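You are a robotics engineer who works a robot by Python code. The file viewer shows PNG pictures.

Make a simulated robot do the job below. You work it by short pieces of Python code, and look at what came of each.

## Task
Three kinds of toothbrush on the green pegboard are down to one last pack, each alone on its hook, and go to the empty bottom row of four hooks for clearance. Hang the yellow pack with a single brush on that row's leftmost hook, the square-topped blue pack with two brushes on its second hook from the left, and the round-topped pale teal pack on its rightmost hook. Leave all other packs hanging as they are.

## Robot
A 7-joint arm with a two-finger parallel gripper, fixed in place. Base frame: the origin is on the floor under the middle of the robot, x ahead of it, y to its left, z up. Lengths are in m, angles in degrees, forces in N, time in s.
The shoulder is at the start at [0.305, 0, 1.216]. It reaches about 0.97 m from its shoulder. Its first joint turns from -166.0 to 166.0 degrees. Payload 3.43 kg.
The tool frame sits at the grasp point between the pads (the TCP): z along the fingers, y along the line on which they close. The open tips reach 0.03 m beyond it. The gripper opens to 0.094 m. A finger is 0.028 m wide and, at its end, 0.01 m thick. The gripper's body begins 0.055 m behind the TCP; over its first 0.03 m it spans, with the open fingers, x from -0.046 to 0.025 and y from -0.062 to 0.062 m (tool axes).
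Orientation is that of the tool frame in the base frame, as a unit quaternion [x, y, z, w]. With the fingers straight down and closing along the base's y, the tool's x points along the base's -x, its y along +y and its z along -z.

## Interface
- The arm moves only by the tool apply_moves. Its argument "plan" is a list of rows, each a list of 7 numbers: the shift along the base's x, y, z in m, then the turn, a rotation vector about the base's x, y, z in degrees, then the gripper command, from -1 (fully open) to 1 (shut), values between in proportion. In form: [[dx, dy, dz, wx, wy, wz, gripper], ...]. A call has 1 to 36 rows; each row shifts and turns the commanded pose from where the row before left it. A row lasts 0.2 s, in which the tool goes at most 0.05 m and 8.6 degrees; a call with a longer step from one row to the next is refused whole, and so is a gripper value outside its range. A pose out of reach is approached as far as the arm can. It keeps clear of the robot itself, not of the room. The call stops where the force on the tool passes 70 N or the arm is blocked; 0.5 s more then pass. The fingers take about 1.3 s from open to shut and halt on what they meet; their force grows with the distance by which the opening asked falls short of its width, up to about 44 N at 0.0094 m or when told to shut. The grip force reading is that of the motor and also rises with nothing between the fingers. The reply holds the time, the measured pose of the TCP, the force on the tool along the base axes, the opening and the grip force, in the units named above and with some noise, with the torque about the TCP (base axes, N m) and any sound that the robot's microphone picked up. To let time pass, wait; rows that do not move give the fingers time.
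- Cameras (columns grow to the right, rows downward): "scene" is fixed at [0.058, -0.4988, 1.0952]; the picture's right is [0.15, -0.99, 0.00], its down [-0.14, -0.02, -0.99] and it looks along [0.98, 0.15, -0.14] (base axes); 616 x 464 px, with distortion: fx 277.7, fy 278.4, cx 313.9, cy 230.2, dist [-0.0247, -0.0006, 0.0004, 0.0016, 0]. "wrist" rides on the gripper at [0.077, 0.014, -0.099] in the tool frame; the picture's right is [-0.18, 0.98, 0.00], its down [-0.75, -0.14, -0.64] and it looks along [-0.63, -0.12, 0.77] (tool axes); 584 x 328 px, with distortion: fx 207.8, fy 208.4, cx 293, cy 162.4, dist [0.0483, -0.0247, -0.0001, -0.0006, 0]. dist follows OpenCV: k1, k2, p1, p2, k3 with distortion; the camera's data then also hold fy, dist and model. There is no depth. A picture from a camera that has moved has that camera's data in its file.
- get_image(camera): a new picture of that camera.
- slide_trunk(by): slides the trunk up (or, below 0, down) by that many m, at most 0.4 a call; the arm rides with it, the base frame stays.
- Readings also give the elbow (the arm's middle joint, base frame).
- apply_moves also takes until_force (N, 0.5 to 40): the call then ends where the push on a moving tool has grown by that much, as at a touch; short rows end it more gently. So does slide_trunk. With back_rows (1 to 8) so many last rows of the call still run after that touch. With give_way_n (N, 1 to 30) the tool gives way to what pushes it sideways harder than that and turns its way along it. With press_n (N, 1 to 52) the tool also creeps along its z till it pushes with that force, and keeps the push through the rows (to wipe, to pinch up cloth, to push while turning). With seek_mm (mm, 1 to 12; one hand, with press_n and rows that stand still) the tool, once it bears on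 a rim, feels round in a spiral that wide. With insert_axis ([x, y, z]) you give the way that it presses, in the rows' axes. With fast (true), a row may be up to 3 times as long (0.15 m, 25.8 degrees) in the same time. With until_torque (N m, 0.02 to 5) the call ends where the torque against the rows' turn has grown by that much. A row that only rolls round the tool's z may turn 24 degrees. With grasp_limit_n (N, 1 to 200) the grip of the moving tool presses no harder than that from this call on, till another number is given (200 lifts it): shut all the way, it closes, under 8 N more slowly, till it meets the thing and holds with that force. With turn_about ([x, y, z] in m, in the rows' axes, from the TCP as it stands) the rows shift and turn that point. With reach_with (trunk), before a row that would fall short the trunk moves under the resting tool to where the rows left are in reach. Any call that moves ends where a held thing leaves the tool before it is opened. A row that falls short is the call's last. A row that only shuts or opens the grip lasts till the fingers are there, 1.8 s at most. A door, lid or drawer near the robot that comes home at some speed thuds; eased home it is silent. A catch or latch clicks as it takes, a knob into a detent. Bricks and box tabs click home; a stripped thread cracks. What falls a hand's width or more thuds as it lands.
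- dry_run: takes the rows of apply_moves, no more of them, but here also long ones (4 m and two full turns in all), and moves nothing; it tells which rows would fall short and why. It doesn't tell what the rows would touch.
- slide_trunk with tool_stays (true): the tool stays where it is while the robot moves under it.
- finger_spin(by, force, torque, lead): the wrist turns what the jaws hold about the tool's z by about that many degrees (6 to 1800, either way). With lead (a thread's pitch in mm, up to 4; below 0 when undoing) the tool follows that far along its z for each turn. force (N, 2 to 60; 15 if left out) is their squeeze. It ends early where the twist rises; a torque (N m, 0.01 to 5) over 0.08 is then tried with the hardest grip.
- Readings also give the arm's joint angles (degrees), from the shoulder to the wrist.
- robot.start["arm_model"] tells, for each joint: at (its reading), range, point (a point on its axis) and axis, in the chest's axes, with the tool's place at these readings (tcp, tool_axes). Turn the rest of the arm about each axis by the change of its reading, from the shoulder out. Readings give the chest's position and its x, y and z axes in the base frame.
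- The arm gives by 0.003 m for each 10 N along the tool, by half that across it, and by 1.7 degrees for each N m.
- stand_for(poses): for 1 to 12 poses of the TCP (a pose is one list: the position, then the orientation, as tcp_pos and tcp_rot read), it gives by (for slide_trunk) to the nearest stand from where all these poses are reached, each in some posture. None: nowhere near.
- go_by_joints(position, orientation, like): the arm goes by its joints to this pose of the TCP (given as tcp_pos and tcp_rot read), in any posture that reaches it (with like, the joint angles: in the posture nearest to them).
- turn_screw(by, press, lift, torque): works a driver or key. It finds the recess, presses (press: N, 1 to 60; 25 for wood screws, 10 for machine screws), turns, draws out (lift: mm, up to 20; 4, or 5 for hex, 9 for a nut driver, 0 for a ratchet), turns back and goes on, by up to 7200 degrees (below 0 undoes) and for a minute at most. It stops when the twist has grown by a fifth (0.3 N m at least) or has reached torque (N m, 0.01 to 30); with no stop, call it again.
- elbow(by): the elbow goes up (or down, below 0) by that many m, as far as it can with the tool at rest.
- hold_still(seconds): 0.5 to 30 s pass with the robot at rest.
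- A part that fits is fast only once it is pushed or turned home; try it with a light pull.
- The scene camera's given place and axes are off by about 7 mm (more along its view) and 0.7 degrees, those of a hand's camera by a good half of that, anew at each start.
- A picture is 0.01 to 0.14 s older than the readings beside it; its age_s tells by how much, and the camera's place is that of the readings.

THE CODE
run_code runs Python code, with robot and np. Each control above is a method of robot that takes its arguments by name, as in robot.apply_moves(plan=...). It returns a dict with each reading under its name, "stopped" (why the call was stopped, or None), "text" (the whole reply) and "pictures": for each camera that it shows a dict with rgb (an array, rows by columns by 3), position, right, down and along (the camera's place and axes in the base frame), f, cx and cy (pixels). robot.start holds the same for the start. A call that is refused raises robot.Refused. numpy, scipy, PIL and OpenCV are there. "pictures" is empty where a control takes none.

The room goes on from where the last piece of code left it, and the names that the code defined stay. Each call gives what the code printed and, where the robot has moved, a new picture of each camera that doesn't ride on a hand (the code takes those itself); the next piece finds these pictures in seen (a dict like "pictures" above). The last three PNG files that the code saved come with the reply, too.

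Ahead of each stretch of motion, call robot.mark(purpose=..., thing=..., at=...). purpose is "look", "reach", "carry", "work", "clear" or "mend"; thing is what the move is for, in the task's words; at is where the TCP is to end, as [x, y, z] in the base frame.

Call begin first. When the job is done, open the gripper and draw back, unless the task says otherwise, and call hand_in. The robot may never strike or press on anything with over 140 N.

Request:
begin()

```text
The code runs in /workdir/runs/start0.
clock: 0.0
tcp_pos: [0.6654, -0.2081, 1.3025]
tcp_rot: [0.001, 1.0, 0.0, 0.0]
ft_force: [0.2, 0.8, -1.0]
ft_torque: [-0.03, -0.01, 0.02]
finger_gap: 0.094
finger_force: 0.1
joint angles: [81.6, 104.8, -56.2, 108.9, 117.3, -115.2, 38.1]
elbow: [0.3953, -0.3721, 1.339]
trunk travel left (down, up): [-0.331, 0.159]
chest position: [0.3065, -0.0011, 1.2145]
chest axes: [[1.0, 0.0002, -0.0013], [-0.0002, 1.0, 0.0006], [0.0013, -0.0006, 1.0]]
at 0 s; pictures: scene
```

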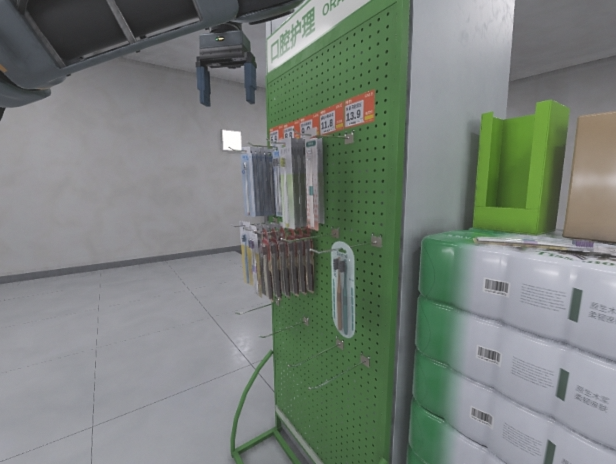

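```python
from PIL import Image
import cv2
print(robot.start.keys())
print(robot.start['arm_model'])
s=robot.get_image(camera='scene'); w=robot.get_image(camera='wrist')
for r in (s,w):
    for k,v in r['pictures'].items():
        print(k,{a:b for a,b in v.items() if a!='rgb'})
S=s['pictures']['scene']; W=w['pictures']['wrist']
Image.fromarray(S['rgb']).crop((200,70,420,420)).resize((880,1400),Image.LANCZOS).save('s.png')
Image.fromarray(W['rgb']).resize((1168,656),Image.LANCZOS).save('w.png')
```

```text
dict_keys(['stopped', 'text', 'clock', 'tcp_pos', 'tcp_rot', 'ft_force', 'ft_torque', 'finger_gap', 'finger_force', 'joint angles', 'elbow', 'trunk travel left (down, up)', 'chest position', 'chest axes', 'pictures', 'arm_model'])
{'at': [81.55, 104.81, -56.24, 108.89, 117.34, -115.17, 38.08], 'range': [[-164.0, 164.0], [-84.0, 124.0], [-147.0, 147.0], [2.0, 147.0], [-164.0, 164.0], [-115.0, 115.0], [-172.0, 172.0]], 'point': [[-0.0018, 0.0008, 0.1013], [-0.0016, 0.0008, 0.0013], [0.0155, -0.1148, 0.0322], [0.0867, -0.3741, 0.1255], [0.1834, -0.3423, 0.1905], [0.3563, -0.2066, 0.2941], [0.3564, -0.2067, 0.2241]], 'axis': [[0.0013, -0.0006, -1.0], [-0.9891, -0.1469, -0.0012], [0.1417, -0.9561, 0.2564], [-0.582, 0.129, 0.8029], [0.7117, 0.5584, 0.4262], [0.6167, -0.7872, 0.0016], [0.0017, -0.0007, -1.0]], 'slides': [False, False, False, False, False, False, False], 'tcp': [0.3567, -0.2068, 0.0891], 'tool_axes': [[-1.0, 0.0002, -0.0017], [0.0002, 1.0, -0.0007], [0.0017, -0.0007, -1.0]]}
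scene {'position': array([ 0.058 , -0.4988,  1.0952]), 'right': array([ 0.1531, -0.9882,  0.    ]), 'down': array([-0.1405, -0.0218, -0.9898]), 'along': array([ 0.9782,  0.1515, -0.1422]), 'f': 277.7, 'cx': 313.9, 'cy': 230.2, 'fy': 278.4, 'dist': array([-0.0247, -0.0006,  0.0004,  0.0016,  0.    ]), 'model': 'radial', 'age_s': 0.076}
wrist {'position': array([ 0.588 , -0.1929,  1.3992]), 'right': array([1.847e-01, 9.828e-01, 9.000e-04]), 'down': array([ 0.7543, -0.1424,  0.6409]), 'along': array([ 0.63  , -0.1178, -0.7677]), 'f': 207.8, 'cx': 293.0, 'cy': 162.4, 'fy': 208.4, 'dist': array([ 0.0483, -0.0247, -0.0001, -0.0006,  0.    ]), 'model': 'radial', 'age_s': 0.022}
at 0 s; pictures: s.png, w.png
```

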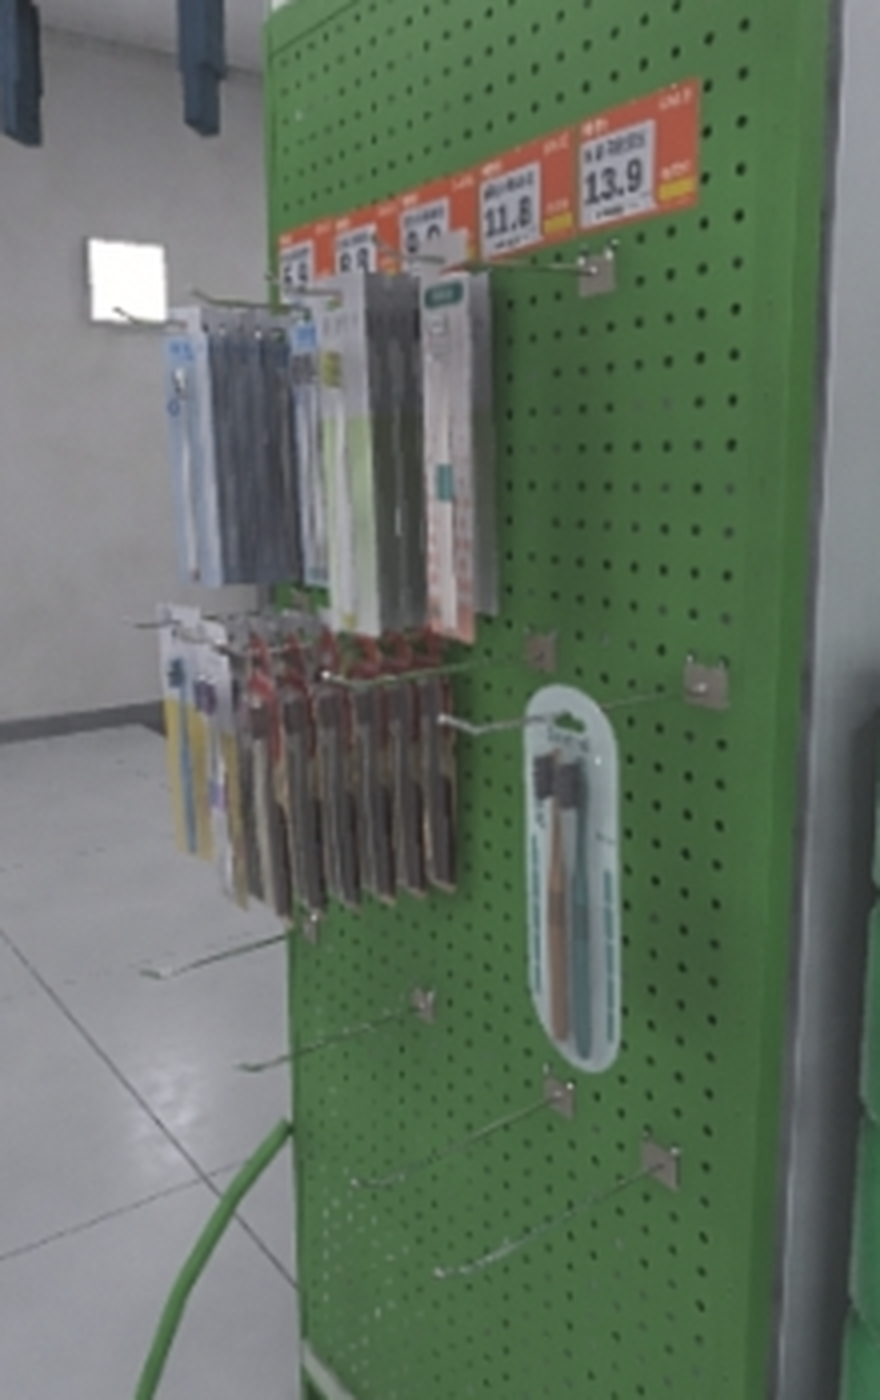

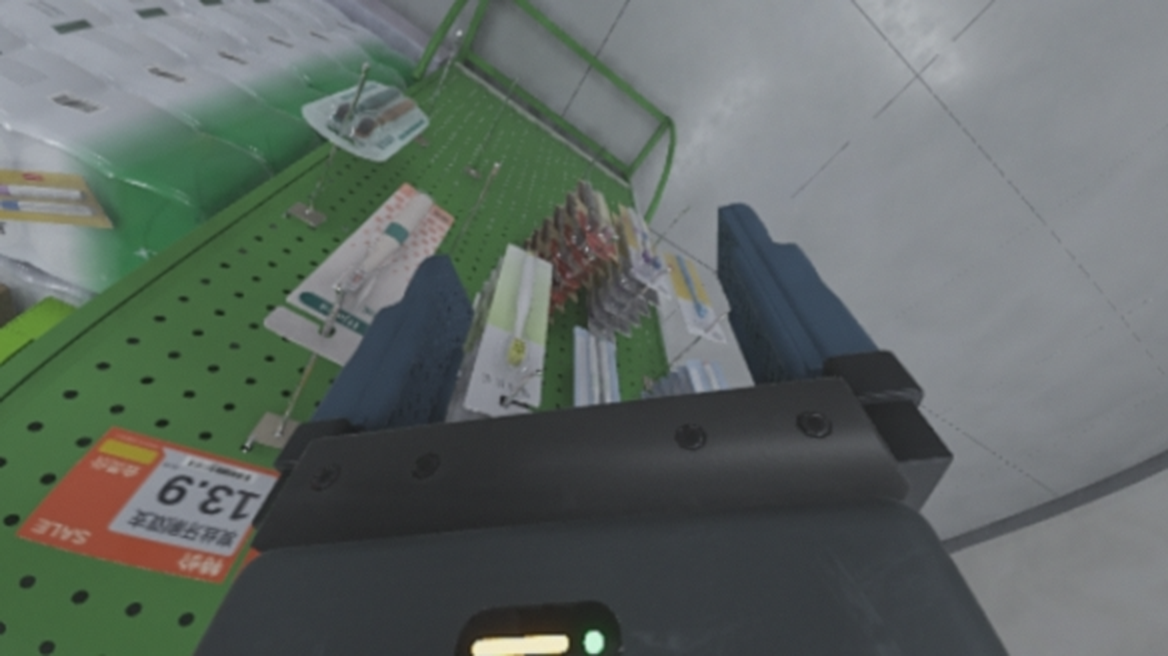

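```python
from scipy.spatial.transform import Rotation as Rot
from PIL import ImageDraw
def grab(cam,n=6):
    ps=[robot.get_image(camera=cam)['pictures'][cam] for _ in range(n)]
    P=dict(ps[-1]); P['rgb']=np.mean([p['rgb'].astype(float) for p in ps],0)
    for k in ('position','right','down','along'): P[k]=np.mean([p[k] for p in ps],0)
    return P
def KK(P): return np.array([[P['f'],0,P['cx']],[0,P['fy'],P['cy']],[0,0,1.]])
def RR(P):
    M=np.array([P['right'],P['down'],P['along']]).T
    u,_,vt=np.linalg.svd(M); return u@vt
def ray(P,uv):
    n=cv2.undistortPointsIter(np.array([[uv]],float),KK(P),np.array(P['dist'],float),None,None,(3,100,1e-9))[0,0]
    d=RR(P)@np.array([n[0],n[1],1]); return np.array(P['position']),d/np.linalg.norm(d)
def proj(P,X):
    X=np.atleast_2d(np.array(X,float)); c=(X-P['position'])@RR(P)
    return cv2.projectPoints(c,np.zeros(3),np.zeros(3),KK(P),np.array(P['dist'],float))[0][:,0].squeeze()
def tri(*obs):
    A=np.zeros((3,3));b=np.zeros(3)
    for P,uv in obs:
        o,d=ray(P,uv);M=np.eye(3)-np.outer(d,d);A+=M;b+=M@o
    X=np.linalg.solve(A,b)
    return X.round(4),[ (proj(P,X)-uv).round(1) for P,uv in obs]
def onplane(P,uv,p0,n):
    o,d=ray(P,uv); return o+d*((np.array(p0)-o)@n)/(d@n)
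def crop(P,box,name,sc=None,gain=1.0,pts=None,step=10):
    x0,y0,x1,y1=box
    sc=sc or int(min(1400/(x1-x0),1200/(y1-y0)))
    a=np.clip(P['rgb'][y0:y1,x0:x1].astype(float)*gain,0,255).astype(np.float32)
    a=np.clip(cv2.resize(a,None,fx=sc,fy=sc,interpolation=cv2.INTER_CUBIC),0,255).astype(np.uint8)
    im=Image.fromarray(a); d=ImageDraw.Draw(im)
    for x in range((x0//step+1)*step,x1,step):
        X=(x-x0+.5)*sc; d.line([X,0,X,8],fill='yellow'); d.text((X-8,9),str(x),fill='yellow')
    for y in range((y0//step+1)*step,y1,step):
        Y=(y-y0+.5)*sc; d.line([0,Y,8,Y],fill='yellow'); d.text((10,Y-5),str(y),fill='yellow')
    if pts is not None:
        for u,v in np.atleast_2d(pts):
            X=(u-x0+.5)*sc;Y=(v-y0+.5)*sc; d.ellipse([X-3,Y-3,X+3,Y+3],outline='red')
    im.save(name); print(name,'box',box,'scale',sc)
S0=grab('scene',10); W0=grab('wrist',10)
crop(S0,(220,120,400,270),'a.png',gain=1.3,sc=8)
crop(S0,(220,260,400,410),'b.png',gain=1.4,sc=8)
crop(W0,(110,10,390,230),'c.png',gain=1.3,sc=5)
```

```text
a.png box (220, 120, 400, 270) scale 8
b.png box (220, 260, 400, 410) scale 8
c.png box (110, 10, 390, 230) scale 5
at 0 s; pictures: a.png, b.png, c.png
```

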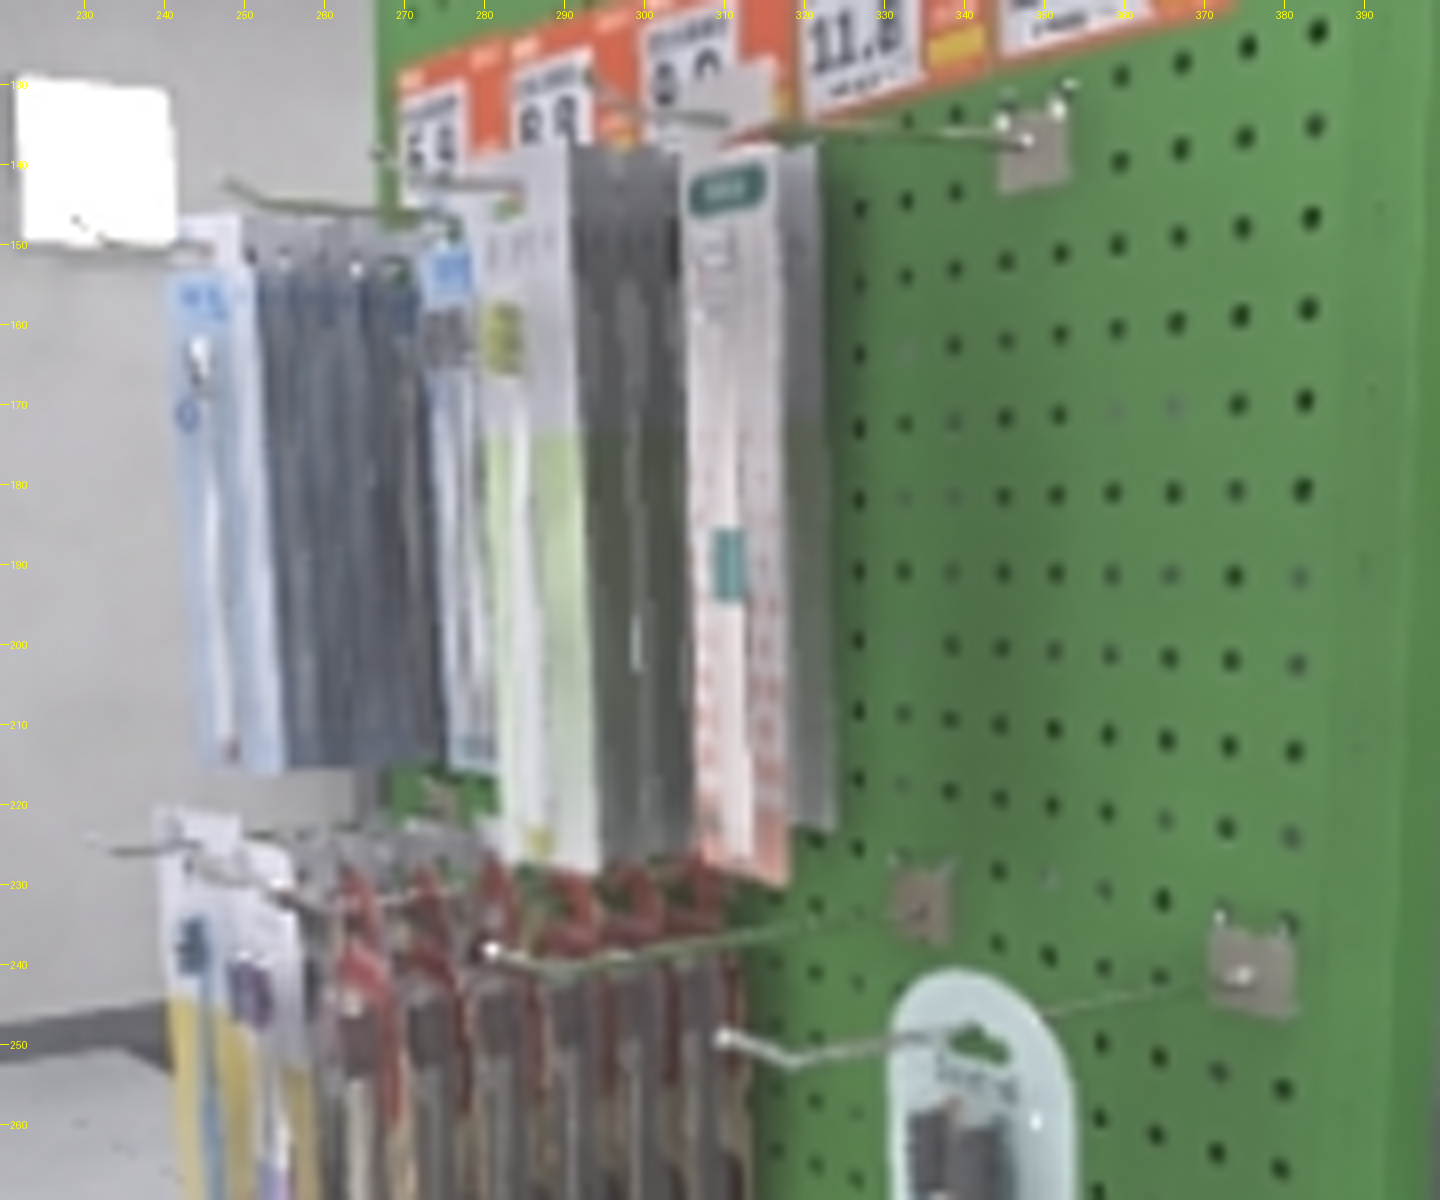

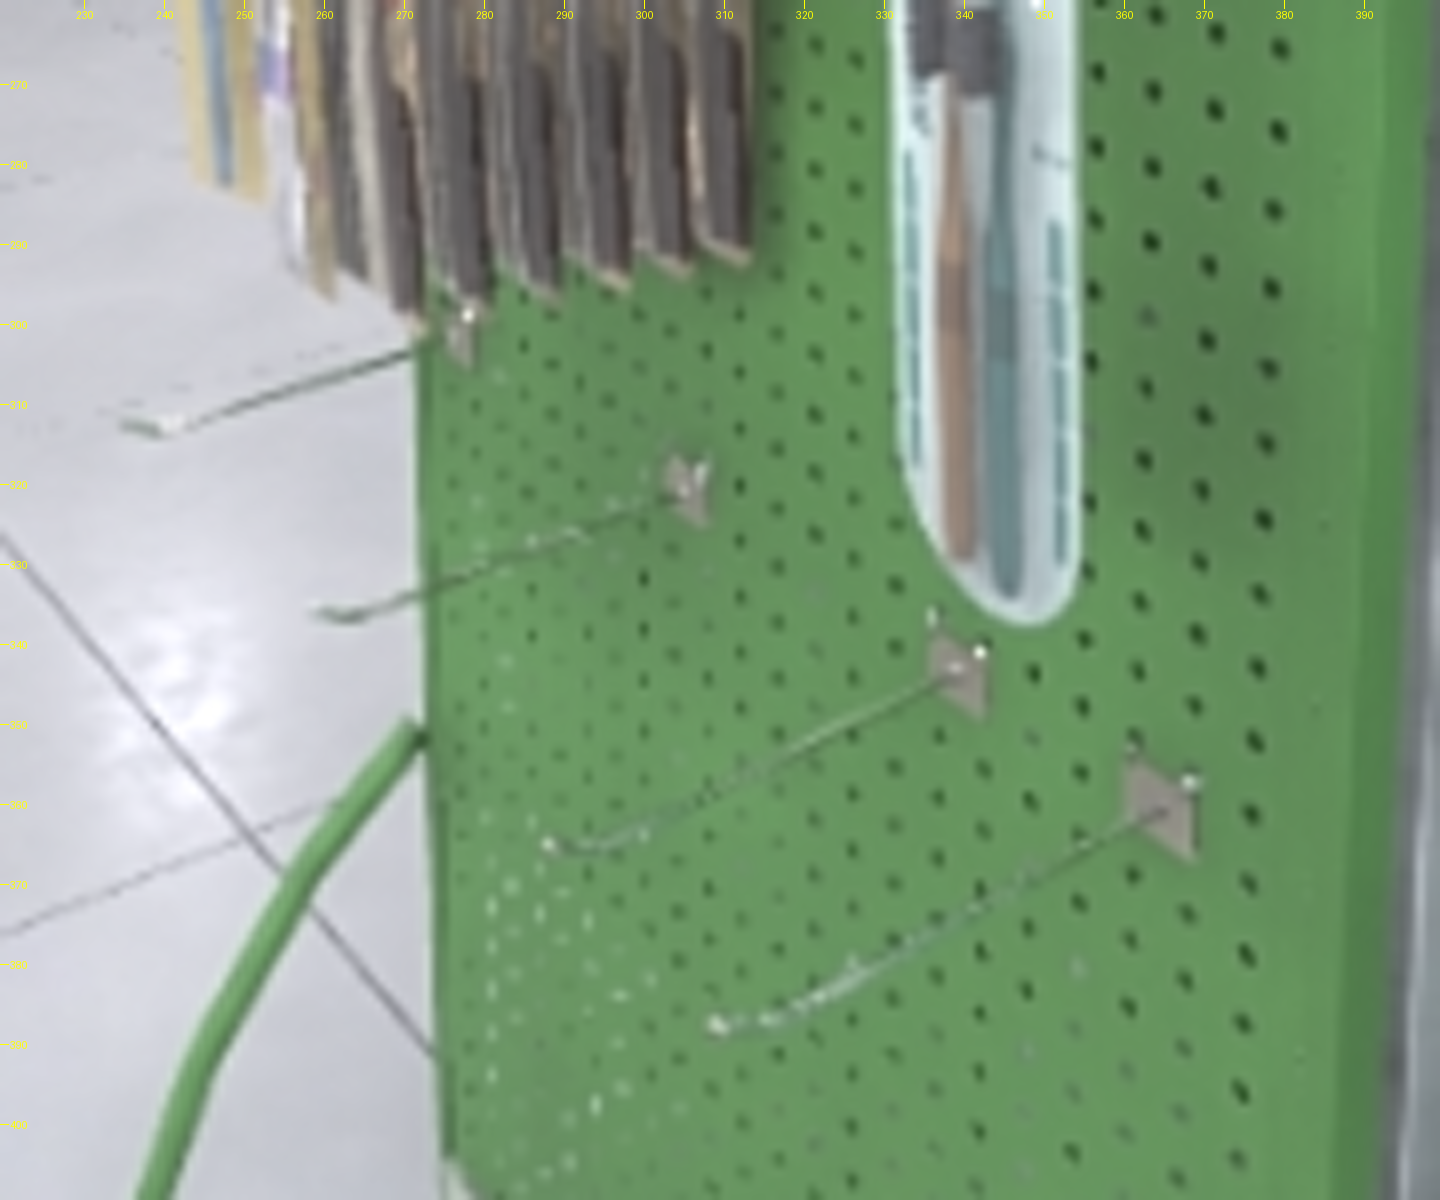

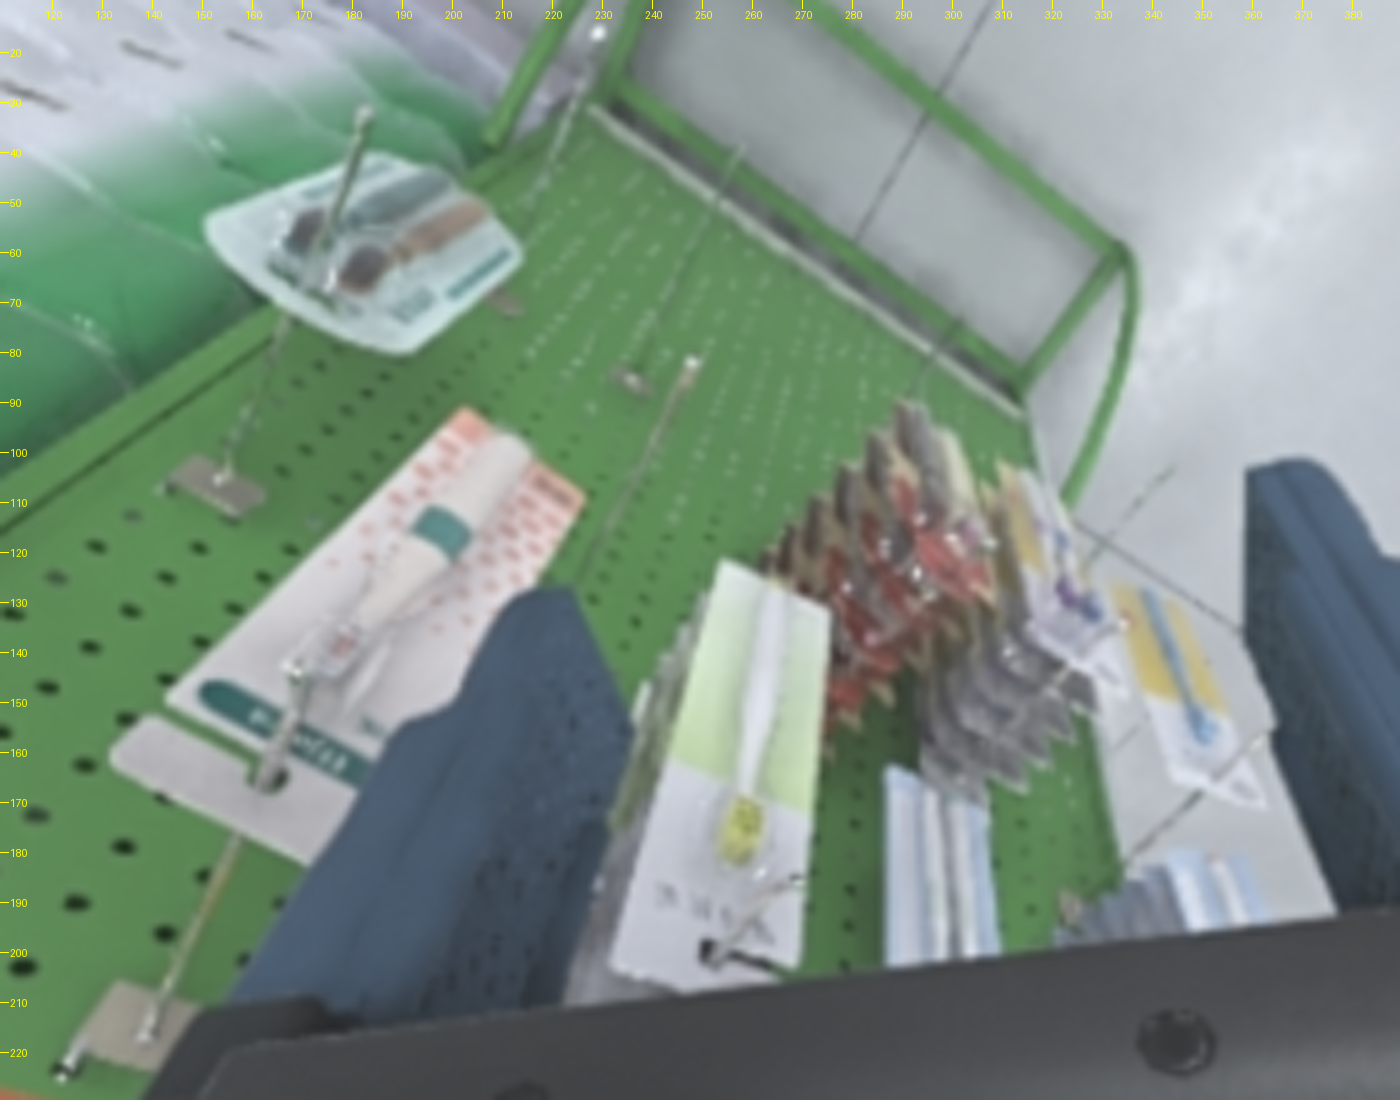

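```python
C={'tealtip':((310,249.2),(182.5,32)),'tealbase':((375,241.2),(153.5,105.5)),'m4tip':((281,238),(247.8,82)),
't4tip':((293,128.8),(168.5,143)),'t4base':((347.8,137),(139,215.5)),'b4tip':((309.3,387.5),(229,16)),'b3tip':((288,365),(257.5,39)),
'b3base':((339,343),(236,85.5)),'b2tip':((259,336),(301,73)),'b1tip':((234.7,312.5),(344,103)),'ytip':((229.7,224),(363,155)),'ybase':((274.5,219),(324,191)),
't3tip':((266,138.5),(269,185)),'b4base':((365,360.7),(209,69))}
for k,(a,b) in C.items(): print(k,*tri((S0,a),(W0,b)))
```

```text
tealtip [ 0.6161 -0.3988  0.9713] [array([-2.5,  1.2]), array([-2.8,  1.8])]
tealbase [ 0.7306 -0.5368  0.9686] [array([-2.9,  2.2]), array([-4. ,  1.8])]
m4tip [ 0.7152 -0.311   0.977 ] [array([-1.3,  0.5]), array([-1.4,  1.1])]
t4tip [ 0.6862 -0.3477  1.2255] [array([-2.8,  2.6]), array([-8.2,  4.3])]
t4base [ 0.7963 -0.4651  1.2212] [array([-2.7,  3.5]), array([-8.4,  5. ])]
b4tip [ 0.6241 -0.3949  0.6463] [array([-2.2,  0.9]), array([-1.4,  1.2])]
b3tip [ 0.694  -0.3282  0.6496] [array([-1.6,  0.6]), array([-1.1,  0.9])]
b3base [ 0.8184 -0.4492  0.6484] [array([-2.2,  1. ]), array([-1.6,  1.1])]
b2tip [ 0.8154 -0.2087  0.6537] [array([-0.7,  0.2]), array([-0.5,  0.4])]
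b1tip [ 0.949  -0.0683  0.659 ] [array([-0.7,  0.1]), array([-0.6,  0.4])]
ytip [ 0.937  -0.0762  0.9829] [array([ 0.9, -0.1]), array([ 1. , -0.6])]
ybase [ 1.0518 -0.1916  0.9878] [array([-1.2,  0.4]), array([-1.4,  0.9])]
t3tip [ 0.7648 -0.2602  1.224 ] [array([-1.8,  1. ]), array([-3.6,  2.6])]
b4base [ 0.7513 -0.5225  0.642 ] [array([-2.6,  1.3]), array([-1.9,  1.2])]
at 0 s; pictures: none, as the robot has not moved
```

```python
from scipy import ndimage as ndi
from scipy.optimize import least_squares
def holes(P,sig=1.0,thr=0.10,ms=11):
    a=P['rgb'].astype(np.float32); g=a[...,1]
    med=np.stack([ndi.median_filter(a[...,i],ms) for i in range(3)],-1)
    green=(med[...,1]>1.2*med[...,0])&(med[...,1]>1.25*med[...,2])
    pg=(a[...,1]>1.1*a[...,0])&(a[...,1]>1.1*a[...,2])|(g<0.7*med[...,1])
    ok=ndi.binary_erosion(green&pg,iterations=3)
    d=(med[...,1]-g)/med[...,1]; ds=ndi.gaussian_filter(d,sig)
    pk=(ds==ndi.maximum_filter(ds,5))&(ds>thr)&ok
    out=[]
    for y,x in zip(*np.nonzero(pk)):
        r=5
        if y<r or x<r or y>=g.shape[0]-r or x>=g.shape[1]-r: continue
        w=d[y-r:y+r+1,x-r:x+r+1]; t=0.3*w[r-1:r+2,r-1:r+2].max()
        lab,_=ndi.label(w>t); m=lab==lab[r,r]
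        if lab[r,r]==0 or m[0].any() or m[-1].any() or m[:,0].any() or m[:,-1].any(): continue
        c=ndi.center_of_mass((w-t)*m); out.append((x-r+c[1],y-r+c[0]))
    return np.array(out)
hS=holes(S0,0.7,0.08); hW=holes(W0,1.0,0.1,15)
print(len(hS),len(hW))
th=np.radians(-43); D=np.array([np.cos(th),np.sin(th),0]); U=np.array([D[1],-D[0],0]); Z=np.array([0,0,1.])
p0=np.array([0.7306,-0.5368,0.9686])
import matplotlib; matplotlib.use('Agg')
import matplotlib.pyplot as plt
```

```text
419 46
Traceback (most recent call last):
  File "code4", line 25, in <module>
    import matplotlib; matplotlib.use('Agg')
    ^^^^^^^^^^^^^^^^^
ModuleNotFoundError: No module named 'matplotlib'
at 0 s; pictures: none, as the robot has not moved
```

```python
def rectify(P,p0,U,V,ur,vr,res=0.001,gain=1.3):
    us=np.arange(ur[0],ur[1],res); vs=np.arange(vr[1],vr[0],-res)
    X=p0+us[None,:,None]*U+vs[:,None,None]*V
    c=(X-P['position'])@RR(P); x=c[...,0]/c[...,2]; y=c[...,1]/c[...,2]; r2=x*x+y*y
    k1,k2,p1,p2,k3=P['dist']; f=1+k1*r2+k2*r2*r2
    xd=x*f+2*p1*x*y+p2*(r2+2*x*x); yd=y*f+p1*(r2+2*y*y)+2*p2*x*y
    mx=(P['f']*xd+P['cx']).astype(np.float32); my=(P['fy']*yd+P['cy']).astype(np.float32)
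    bad=(c[...,2]<0.005)|(r2>3.2); mx[bad]=-10
    return np.clip(cv2.remap(P['rgb'].astype(np.float32),mx,my,cv2.INTER_CUBIC)*gain,0,255).astype(np.uint8)
A=rectify(S0,p0,U,Z,(-.55,.1),(-.5,.5)); B=rectify(W0,p0,U,Z,(-.55,.1),(-.5,.5))
Image.fromarray(np.hstack([A,B])).save('a.png')
for P,h in((W0,hW),):
    for uv in h:
        X=onplane(P,uv,p0,D)-p0; print(uv.round(1),round(X@U,4),round(X[2],4))
```

```text
[183.   88.2] -0.0169 -0.137
[178.9  91.6] -0.0162 -0.1123
[175.1  95.5] -0.017 -0.0874
[170.7  99.5] -0.0167 -0.0629
[166.  103.8] -0.0167 -0.0383
[136.  112.7] 0.0085 0.0345
[128.8 118.8] 0.0078 0.0598
[149.4 119.2] -0.0169 0.0361
[167.8 119.6] -0.0423 0.0123
[120.8 125.1] 0.0081 0.0841
[142.9 125.1] -0.0169 0.0604
[162.3 125. ] -0.0418 0.0365
[156.4 131.3] -0.042 0.0616
[111.9 132.3] 0.008 0.1091
[135.6 131.8] -0.017 0.0855
[236.7 133.9] -0.1882 -0.0546
[127.5 139. ] -0.0167 0.11
[102.3 140.2] 0.0077 0.1338
[119.1 147.1] -0.0172 0.1346
[ 91.4 149. ] 0.0078 0.1585
[109.3 156. ] -0.0171 0.1592
[ 79.4 158.9] 0.0077 0.1832
[126.6 162.6] -0.0421 0.16
[ 98.5 166. ] -0.0172 0.184
[ 65.9 170. ] 0.0077 0.2079
[116.8 172.6] -0.0418 0.1845
[280.6 174.4] -0.3301 0.0248
[ 86.5 177.1] -0.0172 0.2084
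[134.3 178.9] -0.0667 0.1852
[ 51.1 182.5] 0.0077 0.2326
[106.2 183.9] -0.042 0.2089
[ 73.1 189.8] -0.0173 0.2331
[124.8 190.1] -0.0665 0.2095
[142.6 196.3] -0.0912 0.2103
[ 34.8 196.8] 0.0075 0.2572
[ 94.1 196.7] -0.042 0.2337
[114.1 203. ] -0.0665 0.2341
[ 58.  204.2] -0.0172 0.2576
[ 80.6 211.2] -0.0421 0.2583
[ 17.1 212.9] 0.0075 0.2818
[102.3 217.5] -0.0667 0.2586
[ 41.2 220.6] -0.0172 0.2824
[ 23.5 239. ] -0.0173 0.3068
[  5.3 259.5] -0.0174 0.3314
[ 13.2 290.5] -0.0423 0.3561
[ 92.7 309.3] -0.1156 0.3567
at 0 s; pictures: a.png
```

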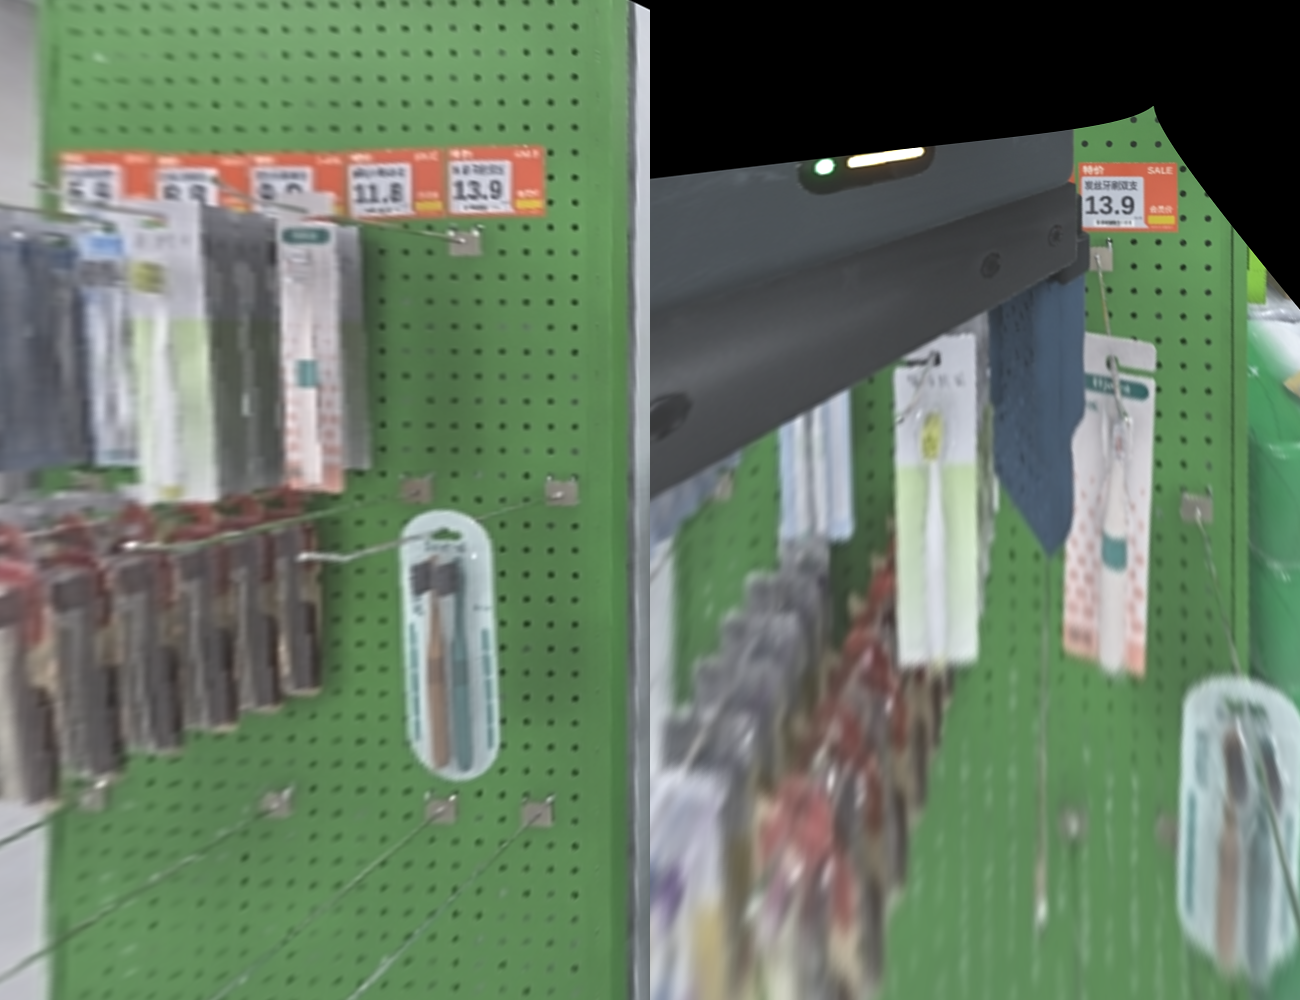

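```python
def corr(P,d):
    Q=dict(P); R=RR(P); R2=R@Rot.from_rotvec(d[3:6]).as_matrix()
    Q['position']=np.array(P['position'])+R@d[:3]; Q['right'],Q['down'],Q['along']=R2.T; return Q
def board(x):
    th=x[3]; D=np.array([np.cos(th),np.sin(th),0]); return x[:3],D,np.array([D[1],-D[0],0]),x[4]
def isS(P): return P['f']>250
def CC(P,x=None):
    x=XB if x is None else x
    return corr(P,x[5:11] if isS(P) else x[11:17])
def assign(P,h,O,D,U,p,tol=0.25,lim=None):
    out=[]
    for uv in h:
        X=onplane(P,uv,O,D)-O; i,j=X@U/p,X[2]/p
        if abs(i-round(i))<tol and abs(j-round(j))<tol and -21<i<0.5 and (lim is None or lim(i,j)): out.append((round(i),round(j),*uv))
    return np.array(out)
def fitB(x0,views):
    def res(x):
        O,D,U,p=board(x); r=[]
        for P,a in views:
            X=O+p*(a[:,:1]*U+a[:,1:2]*Z); r.append(((proj(CC(P,x),X)-a[:,2:])/0.4).ravel())
        r+= [x[5:8]/0.007,x[8:11]/np.radians(.7),x[11:14]/0.004,x[14:17]/np.radians(.4),[(x[4]-.025)/.0004]]
        return np.concatenate(r)
    s=least_squares(res,x0,loss='soft_l1',x_scale=0.001); return s.x,np.median(abs(s.fun))*.4
aW=assign(W0,hW,p0+0.008*U+0.0105*Z,D,U,0.0247,lim=lambda i,j:i>-6)
aS=assign(S0,hS,p0+0.025*U+0.023*Z,D,U,0.0247,lim=lambda i,j:i>-4 and abs(j)<10)
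XB=np.r_[p0+0.008*U+0.0105*Z,th,0.025,np.zeros(12)]
for it in range(3):
    XB,e=fitB(XB,[(W0,aW),(S0,aS)]); print(len(aW),len(aS),e)
    aW=assign(CC(W0),hW,*board(XB)); aS=assign(CC(S0),hS,*board(XB))
np.set_printoptions(precision=4,suppress=True,linewidth=150)
print(XB[:5],np.degrees(XB[3]),XB[5:8],np.degrees(XB[8:11]),XB[11:14],np.degrees(XB[14:17]))
O,D,U,p=board(XB)
def toB(X): X=np.array(X)-O; return np.array([X@U,-X@D,X[2]+O[2]])   # (u right, n out of board, z)
def frB(u,n,z): X=O+u*U-n*D; X[2]=z; return X
for k,(a,b) in C.items():
    X,r=tri((CC(S0),a),(CC(W0),b)); print(k,X,toB(X),r)
AM=robot.start['arm_model']
def FK(q,chest,all=False):
    R=np.eye(3);t=np.zeros(3);pts=[]
    for i in range(7):
        a=np.array(AM['axis'][i]);a=a/np.linalg.norm(a);pt=np.array(AM['point'][i])
        pts.append(R@pt+t+chest)
        Ri=Rot.from_rotvec(a*np.radians(q[i]-AM['at'][i])).as_matrix()
        t=t+R@(pt-Ri@pt);R=R@Ri
    T=R@np.array(AM['tcp'])+t+chest; Rt=R@np.array(AM['tool_axes']).T
    return (T,Rt,pts) if all else (T,Rt)
print(FK(robot.start['joint angles'],np.array(robot.start['chest position'])))
```

```text
44 76 0.05262386281683007
46 413 0.06621182119931746
46 413 0.06621182119931746
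[ 0.7285 -0.5528  0.9735 -0.7834  0.0252] -44.88609638092156 [-0.0036  0.0085  0.0087] [-0.6617  0.164   0.1803] [-0.0016  0.0005 -0.0027] [-0.2113 -0.041  -0.1886]
tealtip [ 0.6156 -0.4023  0.9593] [-0.027   0.1862  0.9593] [array([ 0., -0.]), array([ 0., -0.])]
tealbase [ 0.7339 -0.5407  0.9567] [-0.0124  0.0047  0.9567] [array([-0.,  0.]), array([-0.,  0.])]
m4tip [ 0.7186 -0.3138  0.9621] [-0.1623  0.1757  0.9621] [array([ 0.5, -0.2]), array([ 0.5, -0.4])]
t4tip [ 0.6911 -0.3522  1.2128] [-0.1157  0.1681  1.2128] [array([-0.1,  0.1]), array([-0.4,  0.2])]
t4base [ 0.8043 -0.4694  1.2108] [-0.1126  0.0052  1.2108] [array([-0.1,  0.2]), array([-0.4,  0.3])]
b4tip [ 0.6239 -0.3973  0.6345] [-0.0364  0.1839  0.6345] [array([ 0., -0.]), array([ 0., -0.])]
b3tip [ 0.6955 -0.3303  0.6354] [-0.1343  0.1804  0.6354] [array([ 0.2, -0.1]), array([ 0.1, -0.1])]
b3base [ 0.8235 -0.4526  0.6314] [-0.138   0.0034  0.6314] [array([-0.,  0.]), array([-0.,  0.])]
b2tip [ 0.821 -0.209  0.635] [-0.3089  0.1771  0.635 ] [array([ 0.6, -0.2]), array([ 0.4, -0.3])]
b1tip [ 0.9613 -0.0645  0.6353] [-0.5102  0.1797  0.6353] [array([ 0., -0.]), array([ 0., -0.])]
ytip [ 0.956  -0.0702  0.9618] [-0.5025  0.1794  0.9618] [array([ 1.3, -0.2]), array([ 1.5, -0.9])]
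ybase [ 1.0771 -0.189   0.966 ] [-0.5038  0.0098  0.966 ] [array([-0.1,  0. ]), array([-0.1,  0. ])]
t3tip [ 0.7775 -0.262   1.2094] [-0.2406  0.1705  1.2094] [array([ 0.2, -0.1]), array([ 0.3, -0.2])]
b4base [ 0.7544 -0.5262  0.6272] [-0.0371  0.0004  0.6272] [array([-0.1,  0.1]), array([-0.1,  0. ])]
(array([ 0.663 , -0.2083,  1.3038]), array([[-1.    ,  0.0014,  0.0023],
       [ 0.0014,  1.    , -0.0014],
       [-0.0023, -0.0013, -1.    ]]))
at 0 s; pictures: none, as the robot has not moved
```

```python
for k,(a,b) in {'yTL':((238.7,220.3),(363,171)),'yTR':((249.3,221.3),(343.5,165)),'yBL':((244,282),(346,128)),'yBR':((253,285),(332,126)),'bBL':((275.5,215.5),(307,167)),'tealhole':((341,248.5),(170.5,66))}.items():
    X,r=tri((CC(S0),a),(CC(W0),b)); print(k,X,toB(X),r)
for uv in ((229,147),(247.7,142.3),(266,138.5),(241,226.5),(254,231)): print(toB(onplane(CC(S0),uv,frB(0,.172,0),D)))
for uv in ((287,163),(307,167)): print(toB(onplane(CC(W0),uv,frB(0,.085,0),D)))
LIM=np.array(AM['range'])
def IK(T,Rt,chest,q0):
    def f(q):
        a,b=FK(q,chest); return np.r_[(a-T)*100,Rot.from_matrix(b@Rt.T).as_rotvec()*30,(q-q0)*2e-4]
    s=least_squares(f,np.clip(q0,LIM[:,0]+1,LIM[:,1]-1),bounds=(LIM[:,0],LIM[:,1]),max_nfev=60)
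    return s.x,np.linalg.norm(s.fun[:6])
Rup=np.array([Z,np.cross(D,Z),D]).T; Rdn=np.array([-Z,np.cross(D,-Z),D]).T
rng=np.random.default_rng(0)
for nm,Rt in (('up',Rup),('dn',Rdn)):
    T=frB(-.51,.25,.91); ch=np.array([.3065,-.001,1.1]); print(nm,T)
    for k in range(12):
        q,e=IK(T,Rt,ch,np.array(robot.start['joint angles']) if k==0 else rng.uniform(LIM[:,0],LIM[:,1]))
        if e<.05: print(k,q.round(0),FK(q,ch,True)[2][3])
    qq=Rot.from_matrix(Rt).as_quat()
    print(robot.stand_for(poses=[list(frB(*b))+list(qq) for b in [(-.51,.14,.91),(-.51,.25,.91),(-.51,.1,.58),(-.365,.08,1.16),(-.365,.25,1.16),(-.315,.25,.58),(-.012,.25,.91),(-.012,.12,.91),(-.037,.25,.58),(-.037,.1,.58)]])['text'])
```

```text
yTL [ 1.0122 -0.0738  0.9672] [-0.5396  0.137   0.9672] [array([-0.,  0.]), array([-0.,  0.])]
yTR [ 0.979  -0.1272  0.9683] [-0.4783  0.1229  0.9683] [array([-0.1,  0. ]), array([-0.1,  0.1])]
yBL [ 1.0141 -0.0793  0.7329] [-0.537   0.1318  0.7329] [array([-0.9,  0.2]), array([-0.8,  0.5])]
yBR [ 0.9954 -0.1258  0.7312] [-0.4909  0.1122  0.7312] [array([ 0.1, -0. ]), array([ 0.1, -0. ])]
bBL [ 0.9495 -0.2279  0.9916] [-0.3861  0.0727  0.9916] [array([-1. ,  0.4]), array([-1.1,  0.7])]
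tealhole [ 0.6659 -0.462   0.9508] [-0.0202  0.1084  0.9508] [array([-0.5,  0.3]), array([-0.6,  0.3])]
[-0.5093  0.172   1.2187]
[-0.3545  0.172   1.2141]
[-0.2386  0.172   1.2088]
[-0.4317  0.172   0.9596]
[-0.3315  0.172   0.9574]
[-0.3196  0.085   1.0287]
[-0.3798  0.085   1.0042]
up [ 0.9113 -0.015   0.91  ]
0 [  16.  107. -140.  107.   35. -111.  -33.] [ 0.6908 -0.0856  1.1878]
1 [ 32.  33. -65. 107. 123.  91.  62.] [ 0.5208 -0.0941  0.7722]
4 [-67.  37.  71. 107.  92.  35.  43.] [0.4396 0.2166 0.7874]
5 [ -70.   66.   99.  107. -164.   -5.  -81.] [0.468  0.3293 0.9324]
6 [ -71.   55.   90.  107. -106.  -15. -131.] [0.451  0.2979 0.87  ]
7 [  16.   23.  -39.  107.  -65.  -79. -125.] [ 0.4892 -0.026   0.742 ]
8 [ 113.  -38. -107.  107.  -89.  -34. -137.] [0.4398 0.2234 0.7922]
10 [110. -50. -94. 107.  81.  20.  45.] [0.4461 0.2803 0.846 ]
11 [-26.  19.  13. 107. 106.  63.  49.] [0.4597 0.0656 0.7333]
by: None
dn [ 0.9113 -0.015   0.91  ]
0 [  38.   64.  -98.  107.  -27. -115.   89.] [ 0.6117 -0.1946  0.923 ]
1 [  21.  102. -133.  107.   27. -115.  140.] [ 0.6877 -0.1183  1.1579]
2 [ -70.   66.   99.  107. -164.   -6.   99.] [0.468  0.3292 0.9323]
3 [112. -75. -74. 107. 117. -11. 172.] [0.4871 0.3427 0.9873]
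4 [  28.   29.  -58.  107.  120.   87. -120.] [ 0.509  -0.0714  0.7592]
5 [ -69.   44.   79.  107.   87.   28. -137.] [0.4414 0.2512 0.8152]
6 [111. -70. -78. 107. 147.  -6. 145.] [0.4761 0.3368 0.9567]
8 [111. -72. -77. 107. -46.   7. -23.] [0.4795 0.3391 0.9666]
9 [   5.   20.  -26.  107.  112.   74. -127.] [0.4791 0.0006 0.7361]
10 [-70.  65.  98. 107.  33.   6. -96.] [0.4652 0.3258 0.9232]
by: None
at 0 s; pictures: scene
```

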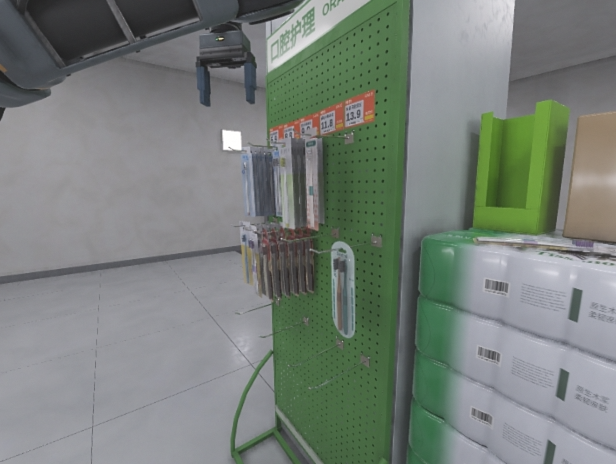

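```python
qup=Rot.from_matrix(Rup).as_quat()
for b in [(-.51,.12,.91),(-.51,.25,.91),(-.51,.1,.58),(-.51,.25,.58),(-.365,.06,1.16),(-.365,.25,1.16),(-.315,.25,.58),(-.315,.1,.58),(-.012,.23,.91),(-.012,.1,.91),(-.037,.23,.58),(-.037,.1,.58)]:
    print(b,robot.stand_for(poses=[list(frB(*b))+list(qup)])['text'])
T0=np.array(robot.start['tcp_pos']);R0=Rot.from_quat(robot.start['tcp_rot'])
T1=frB(-.48,.32,1.0); rv=(Rot.from_matrix(Rup)*R0.inv()).as_rotvec(degrees=True); print(toB(T0),T1,rv)
r=robot.dry_run(plan=[list(T1-T0)+list(rv)+[-1]]); print(r['text'],r.keys())
rv2=rv*(1-360/np.linalg.norm(rv))
r=robot.dry_run(plan=[list((T1-T0)/2)+list(rv2/2)+[-1]]*2); print(r['text'])
```

```text
(-0.51, 0.12, 0.91) by: -0.1
(-0.51, 0.25, 0.91) by: 0.0
(-0.51, 0.1, 0.58) by: -0.3
(-0.51, 0.25, 0.58) by: -0.3
(-0.365, 0.06, 1.16) by: 0.0
(-0.365, 0.25, 1.16) by: 0.0
(-0.315, 0.25, 0.58) by: -0.2
(-0.315, 0.1, 0.58) by: -0.3
(-0.012, 0.23, 0.91) by: 0.0
(-0.012, 0.1, 0.91) by: 0.0
(-0.037, 0.23, 0.58) by: -0.1
(-0.037, 0.1, 0.58) by: -0.2
[-0.1997  0.288   1.3025] [0.8405 0.0131 1.    ] [-100.9066   41.7976  100.99  ]
would fall short: row 1 (row 1: the arm would meet the robot's body; short by 0.201 m and 72.0 degrees; another posture of the arm reaches the last pose; with reach_with the robot looks for a place from which the rows are in reach) dict_keys(['stopped', 'text', 'would fall short', 'pictures'])
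would fall short: row 2 (row 2: joint 7 at its end (1 is at the shoulder); short by 0.079 m and 41.0 degrees; another posture of the arm reaches the last pose; with reach_with the robot looks for a place from which the rows are in reach)
at 0 s; pictures: scene
```

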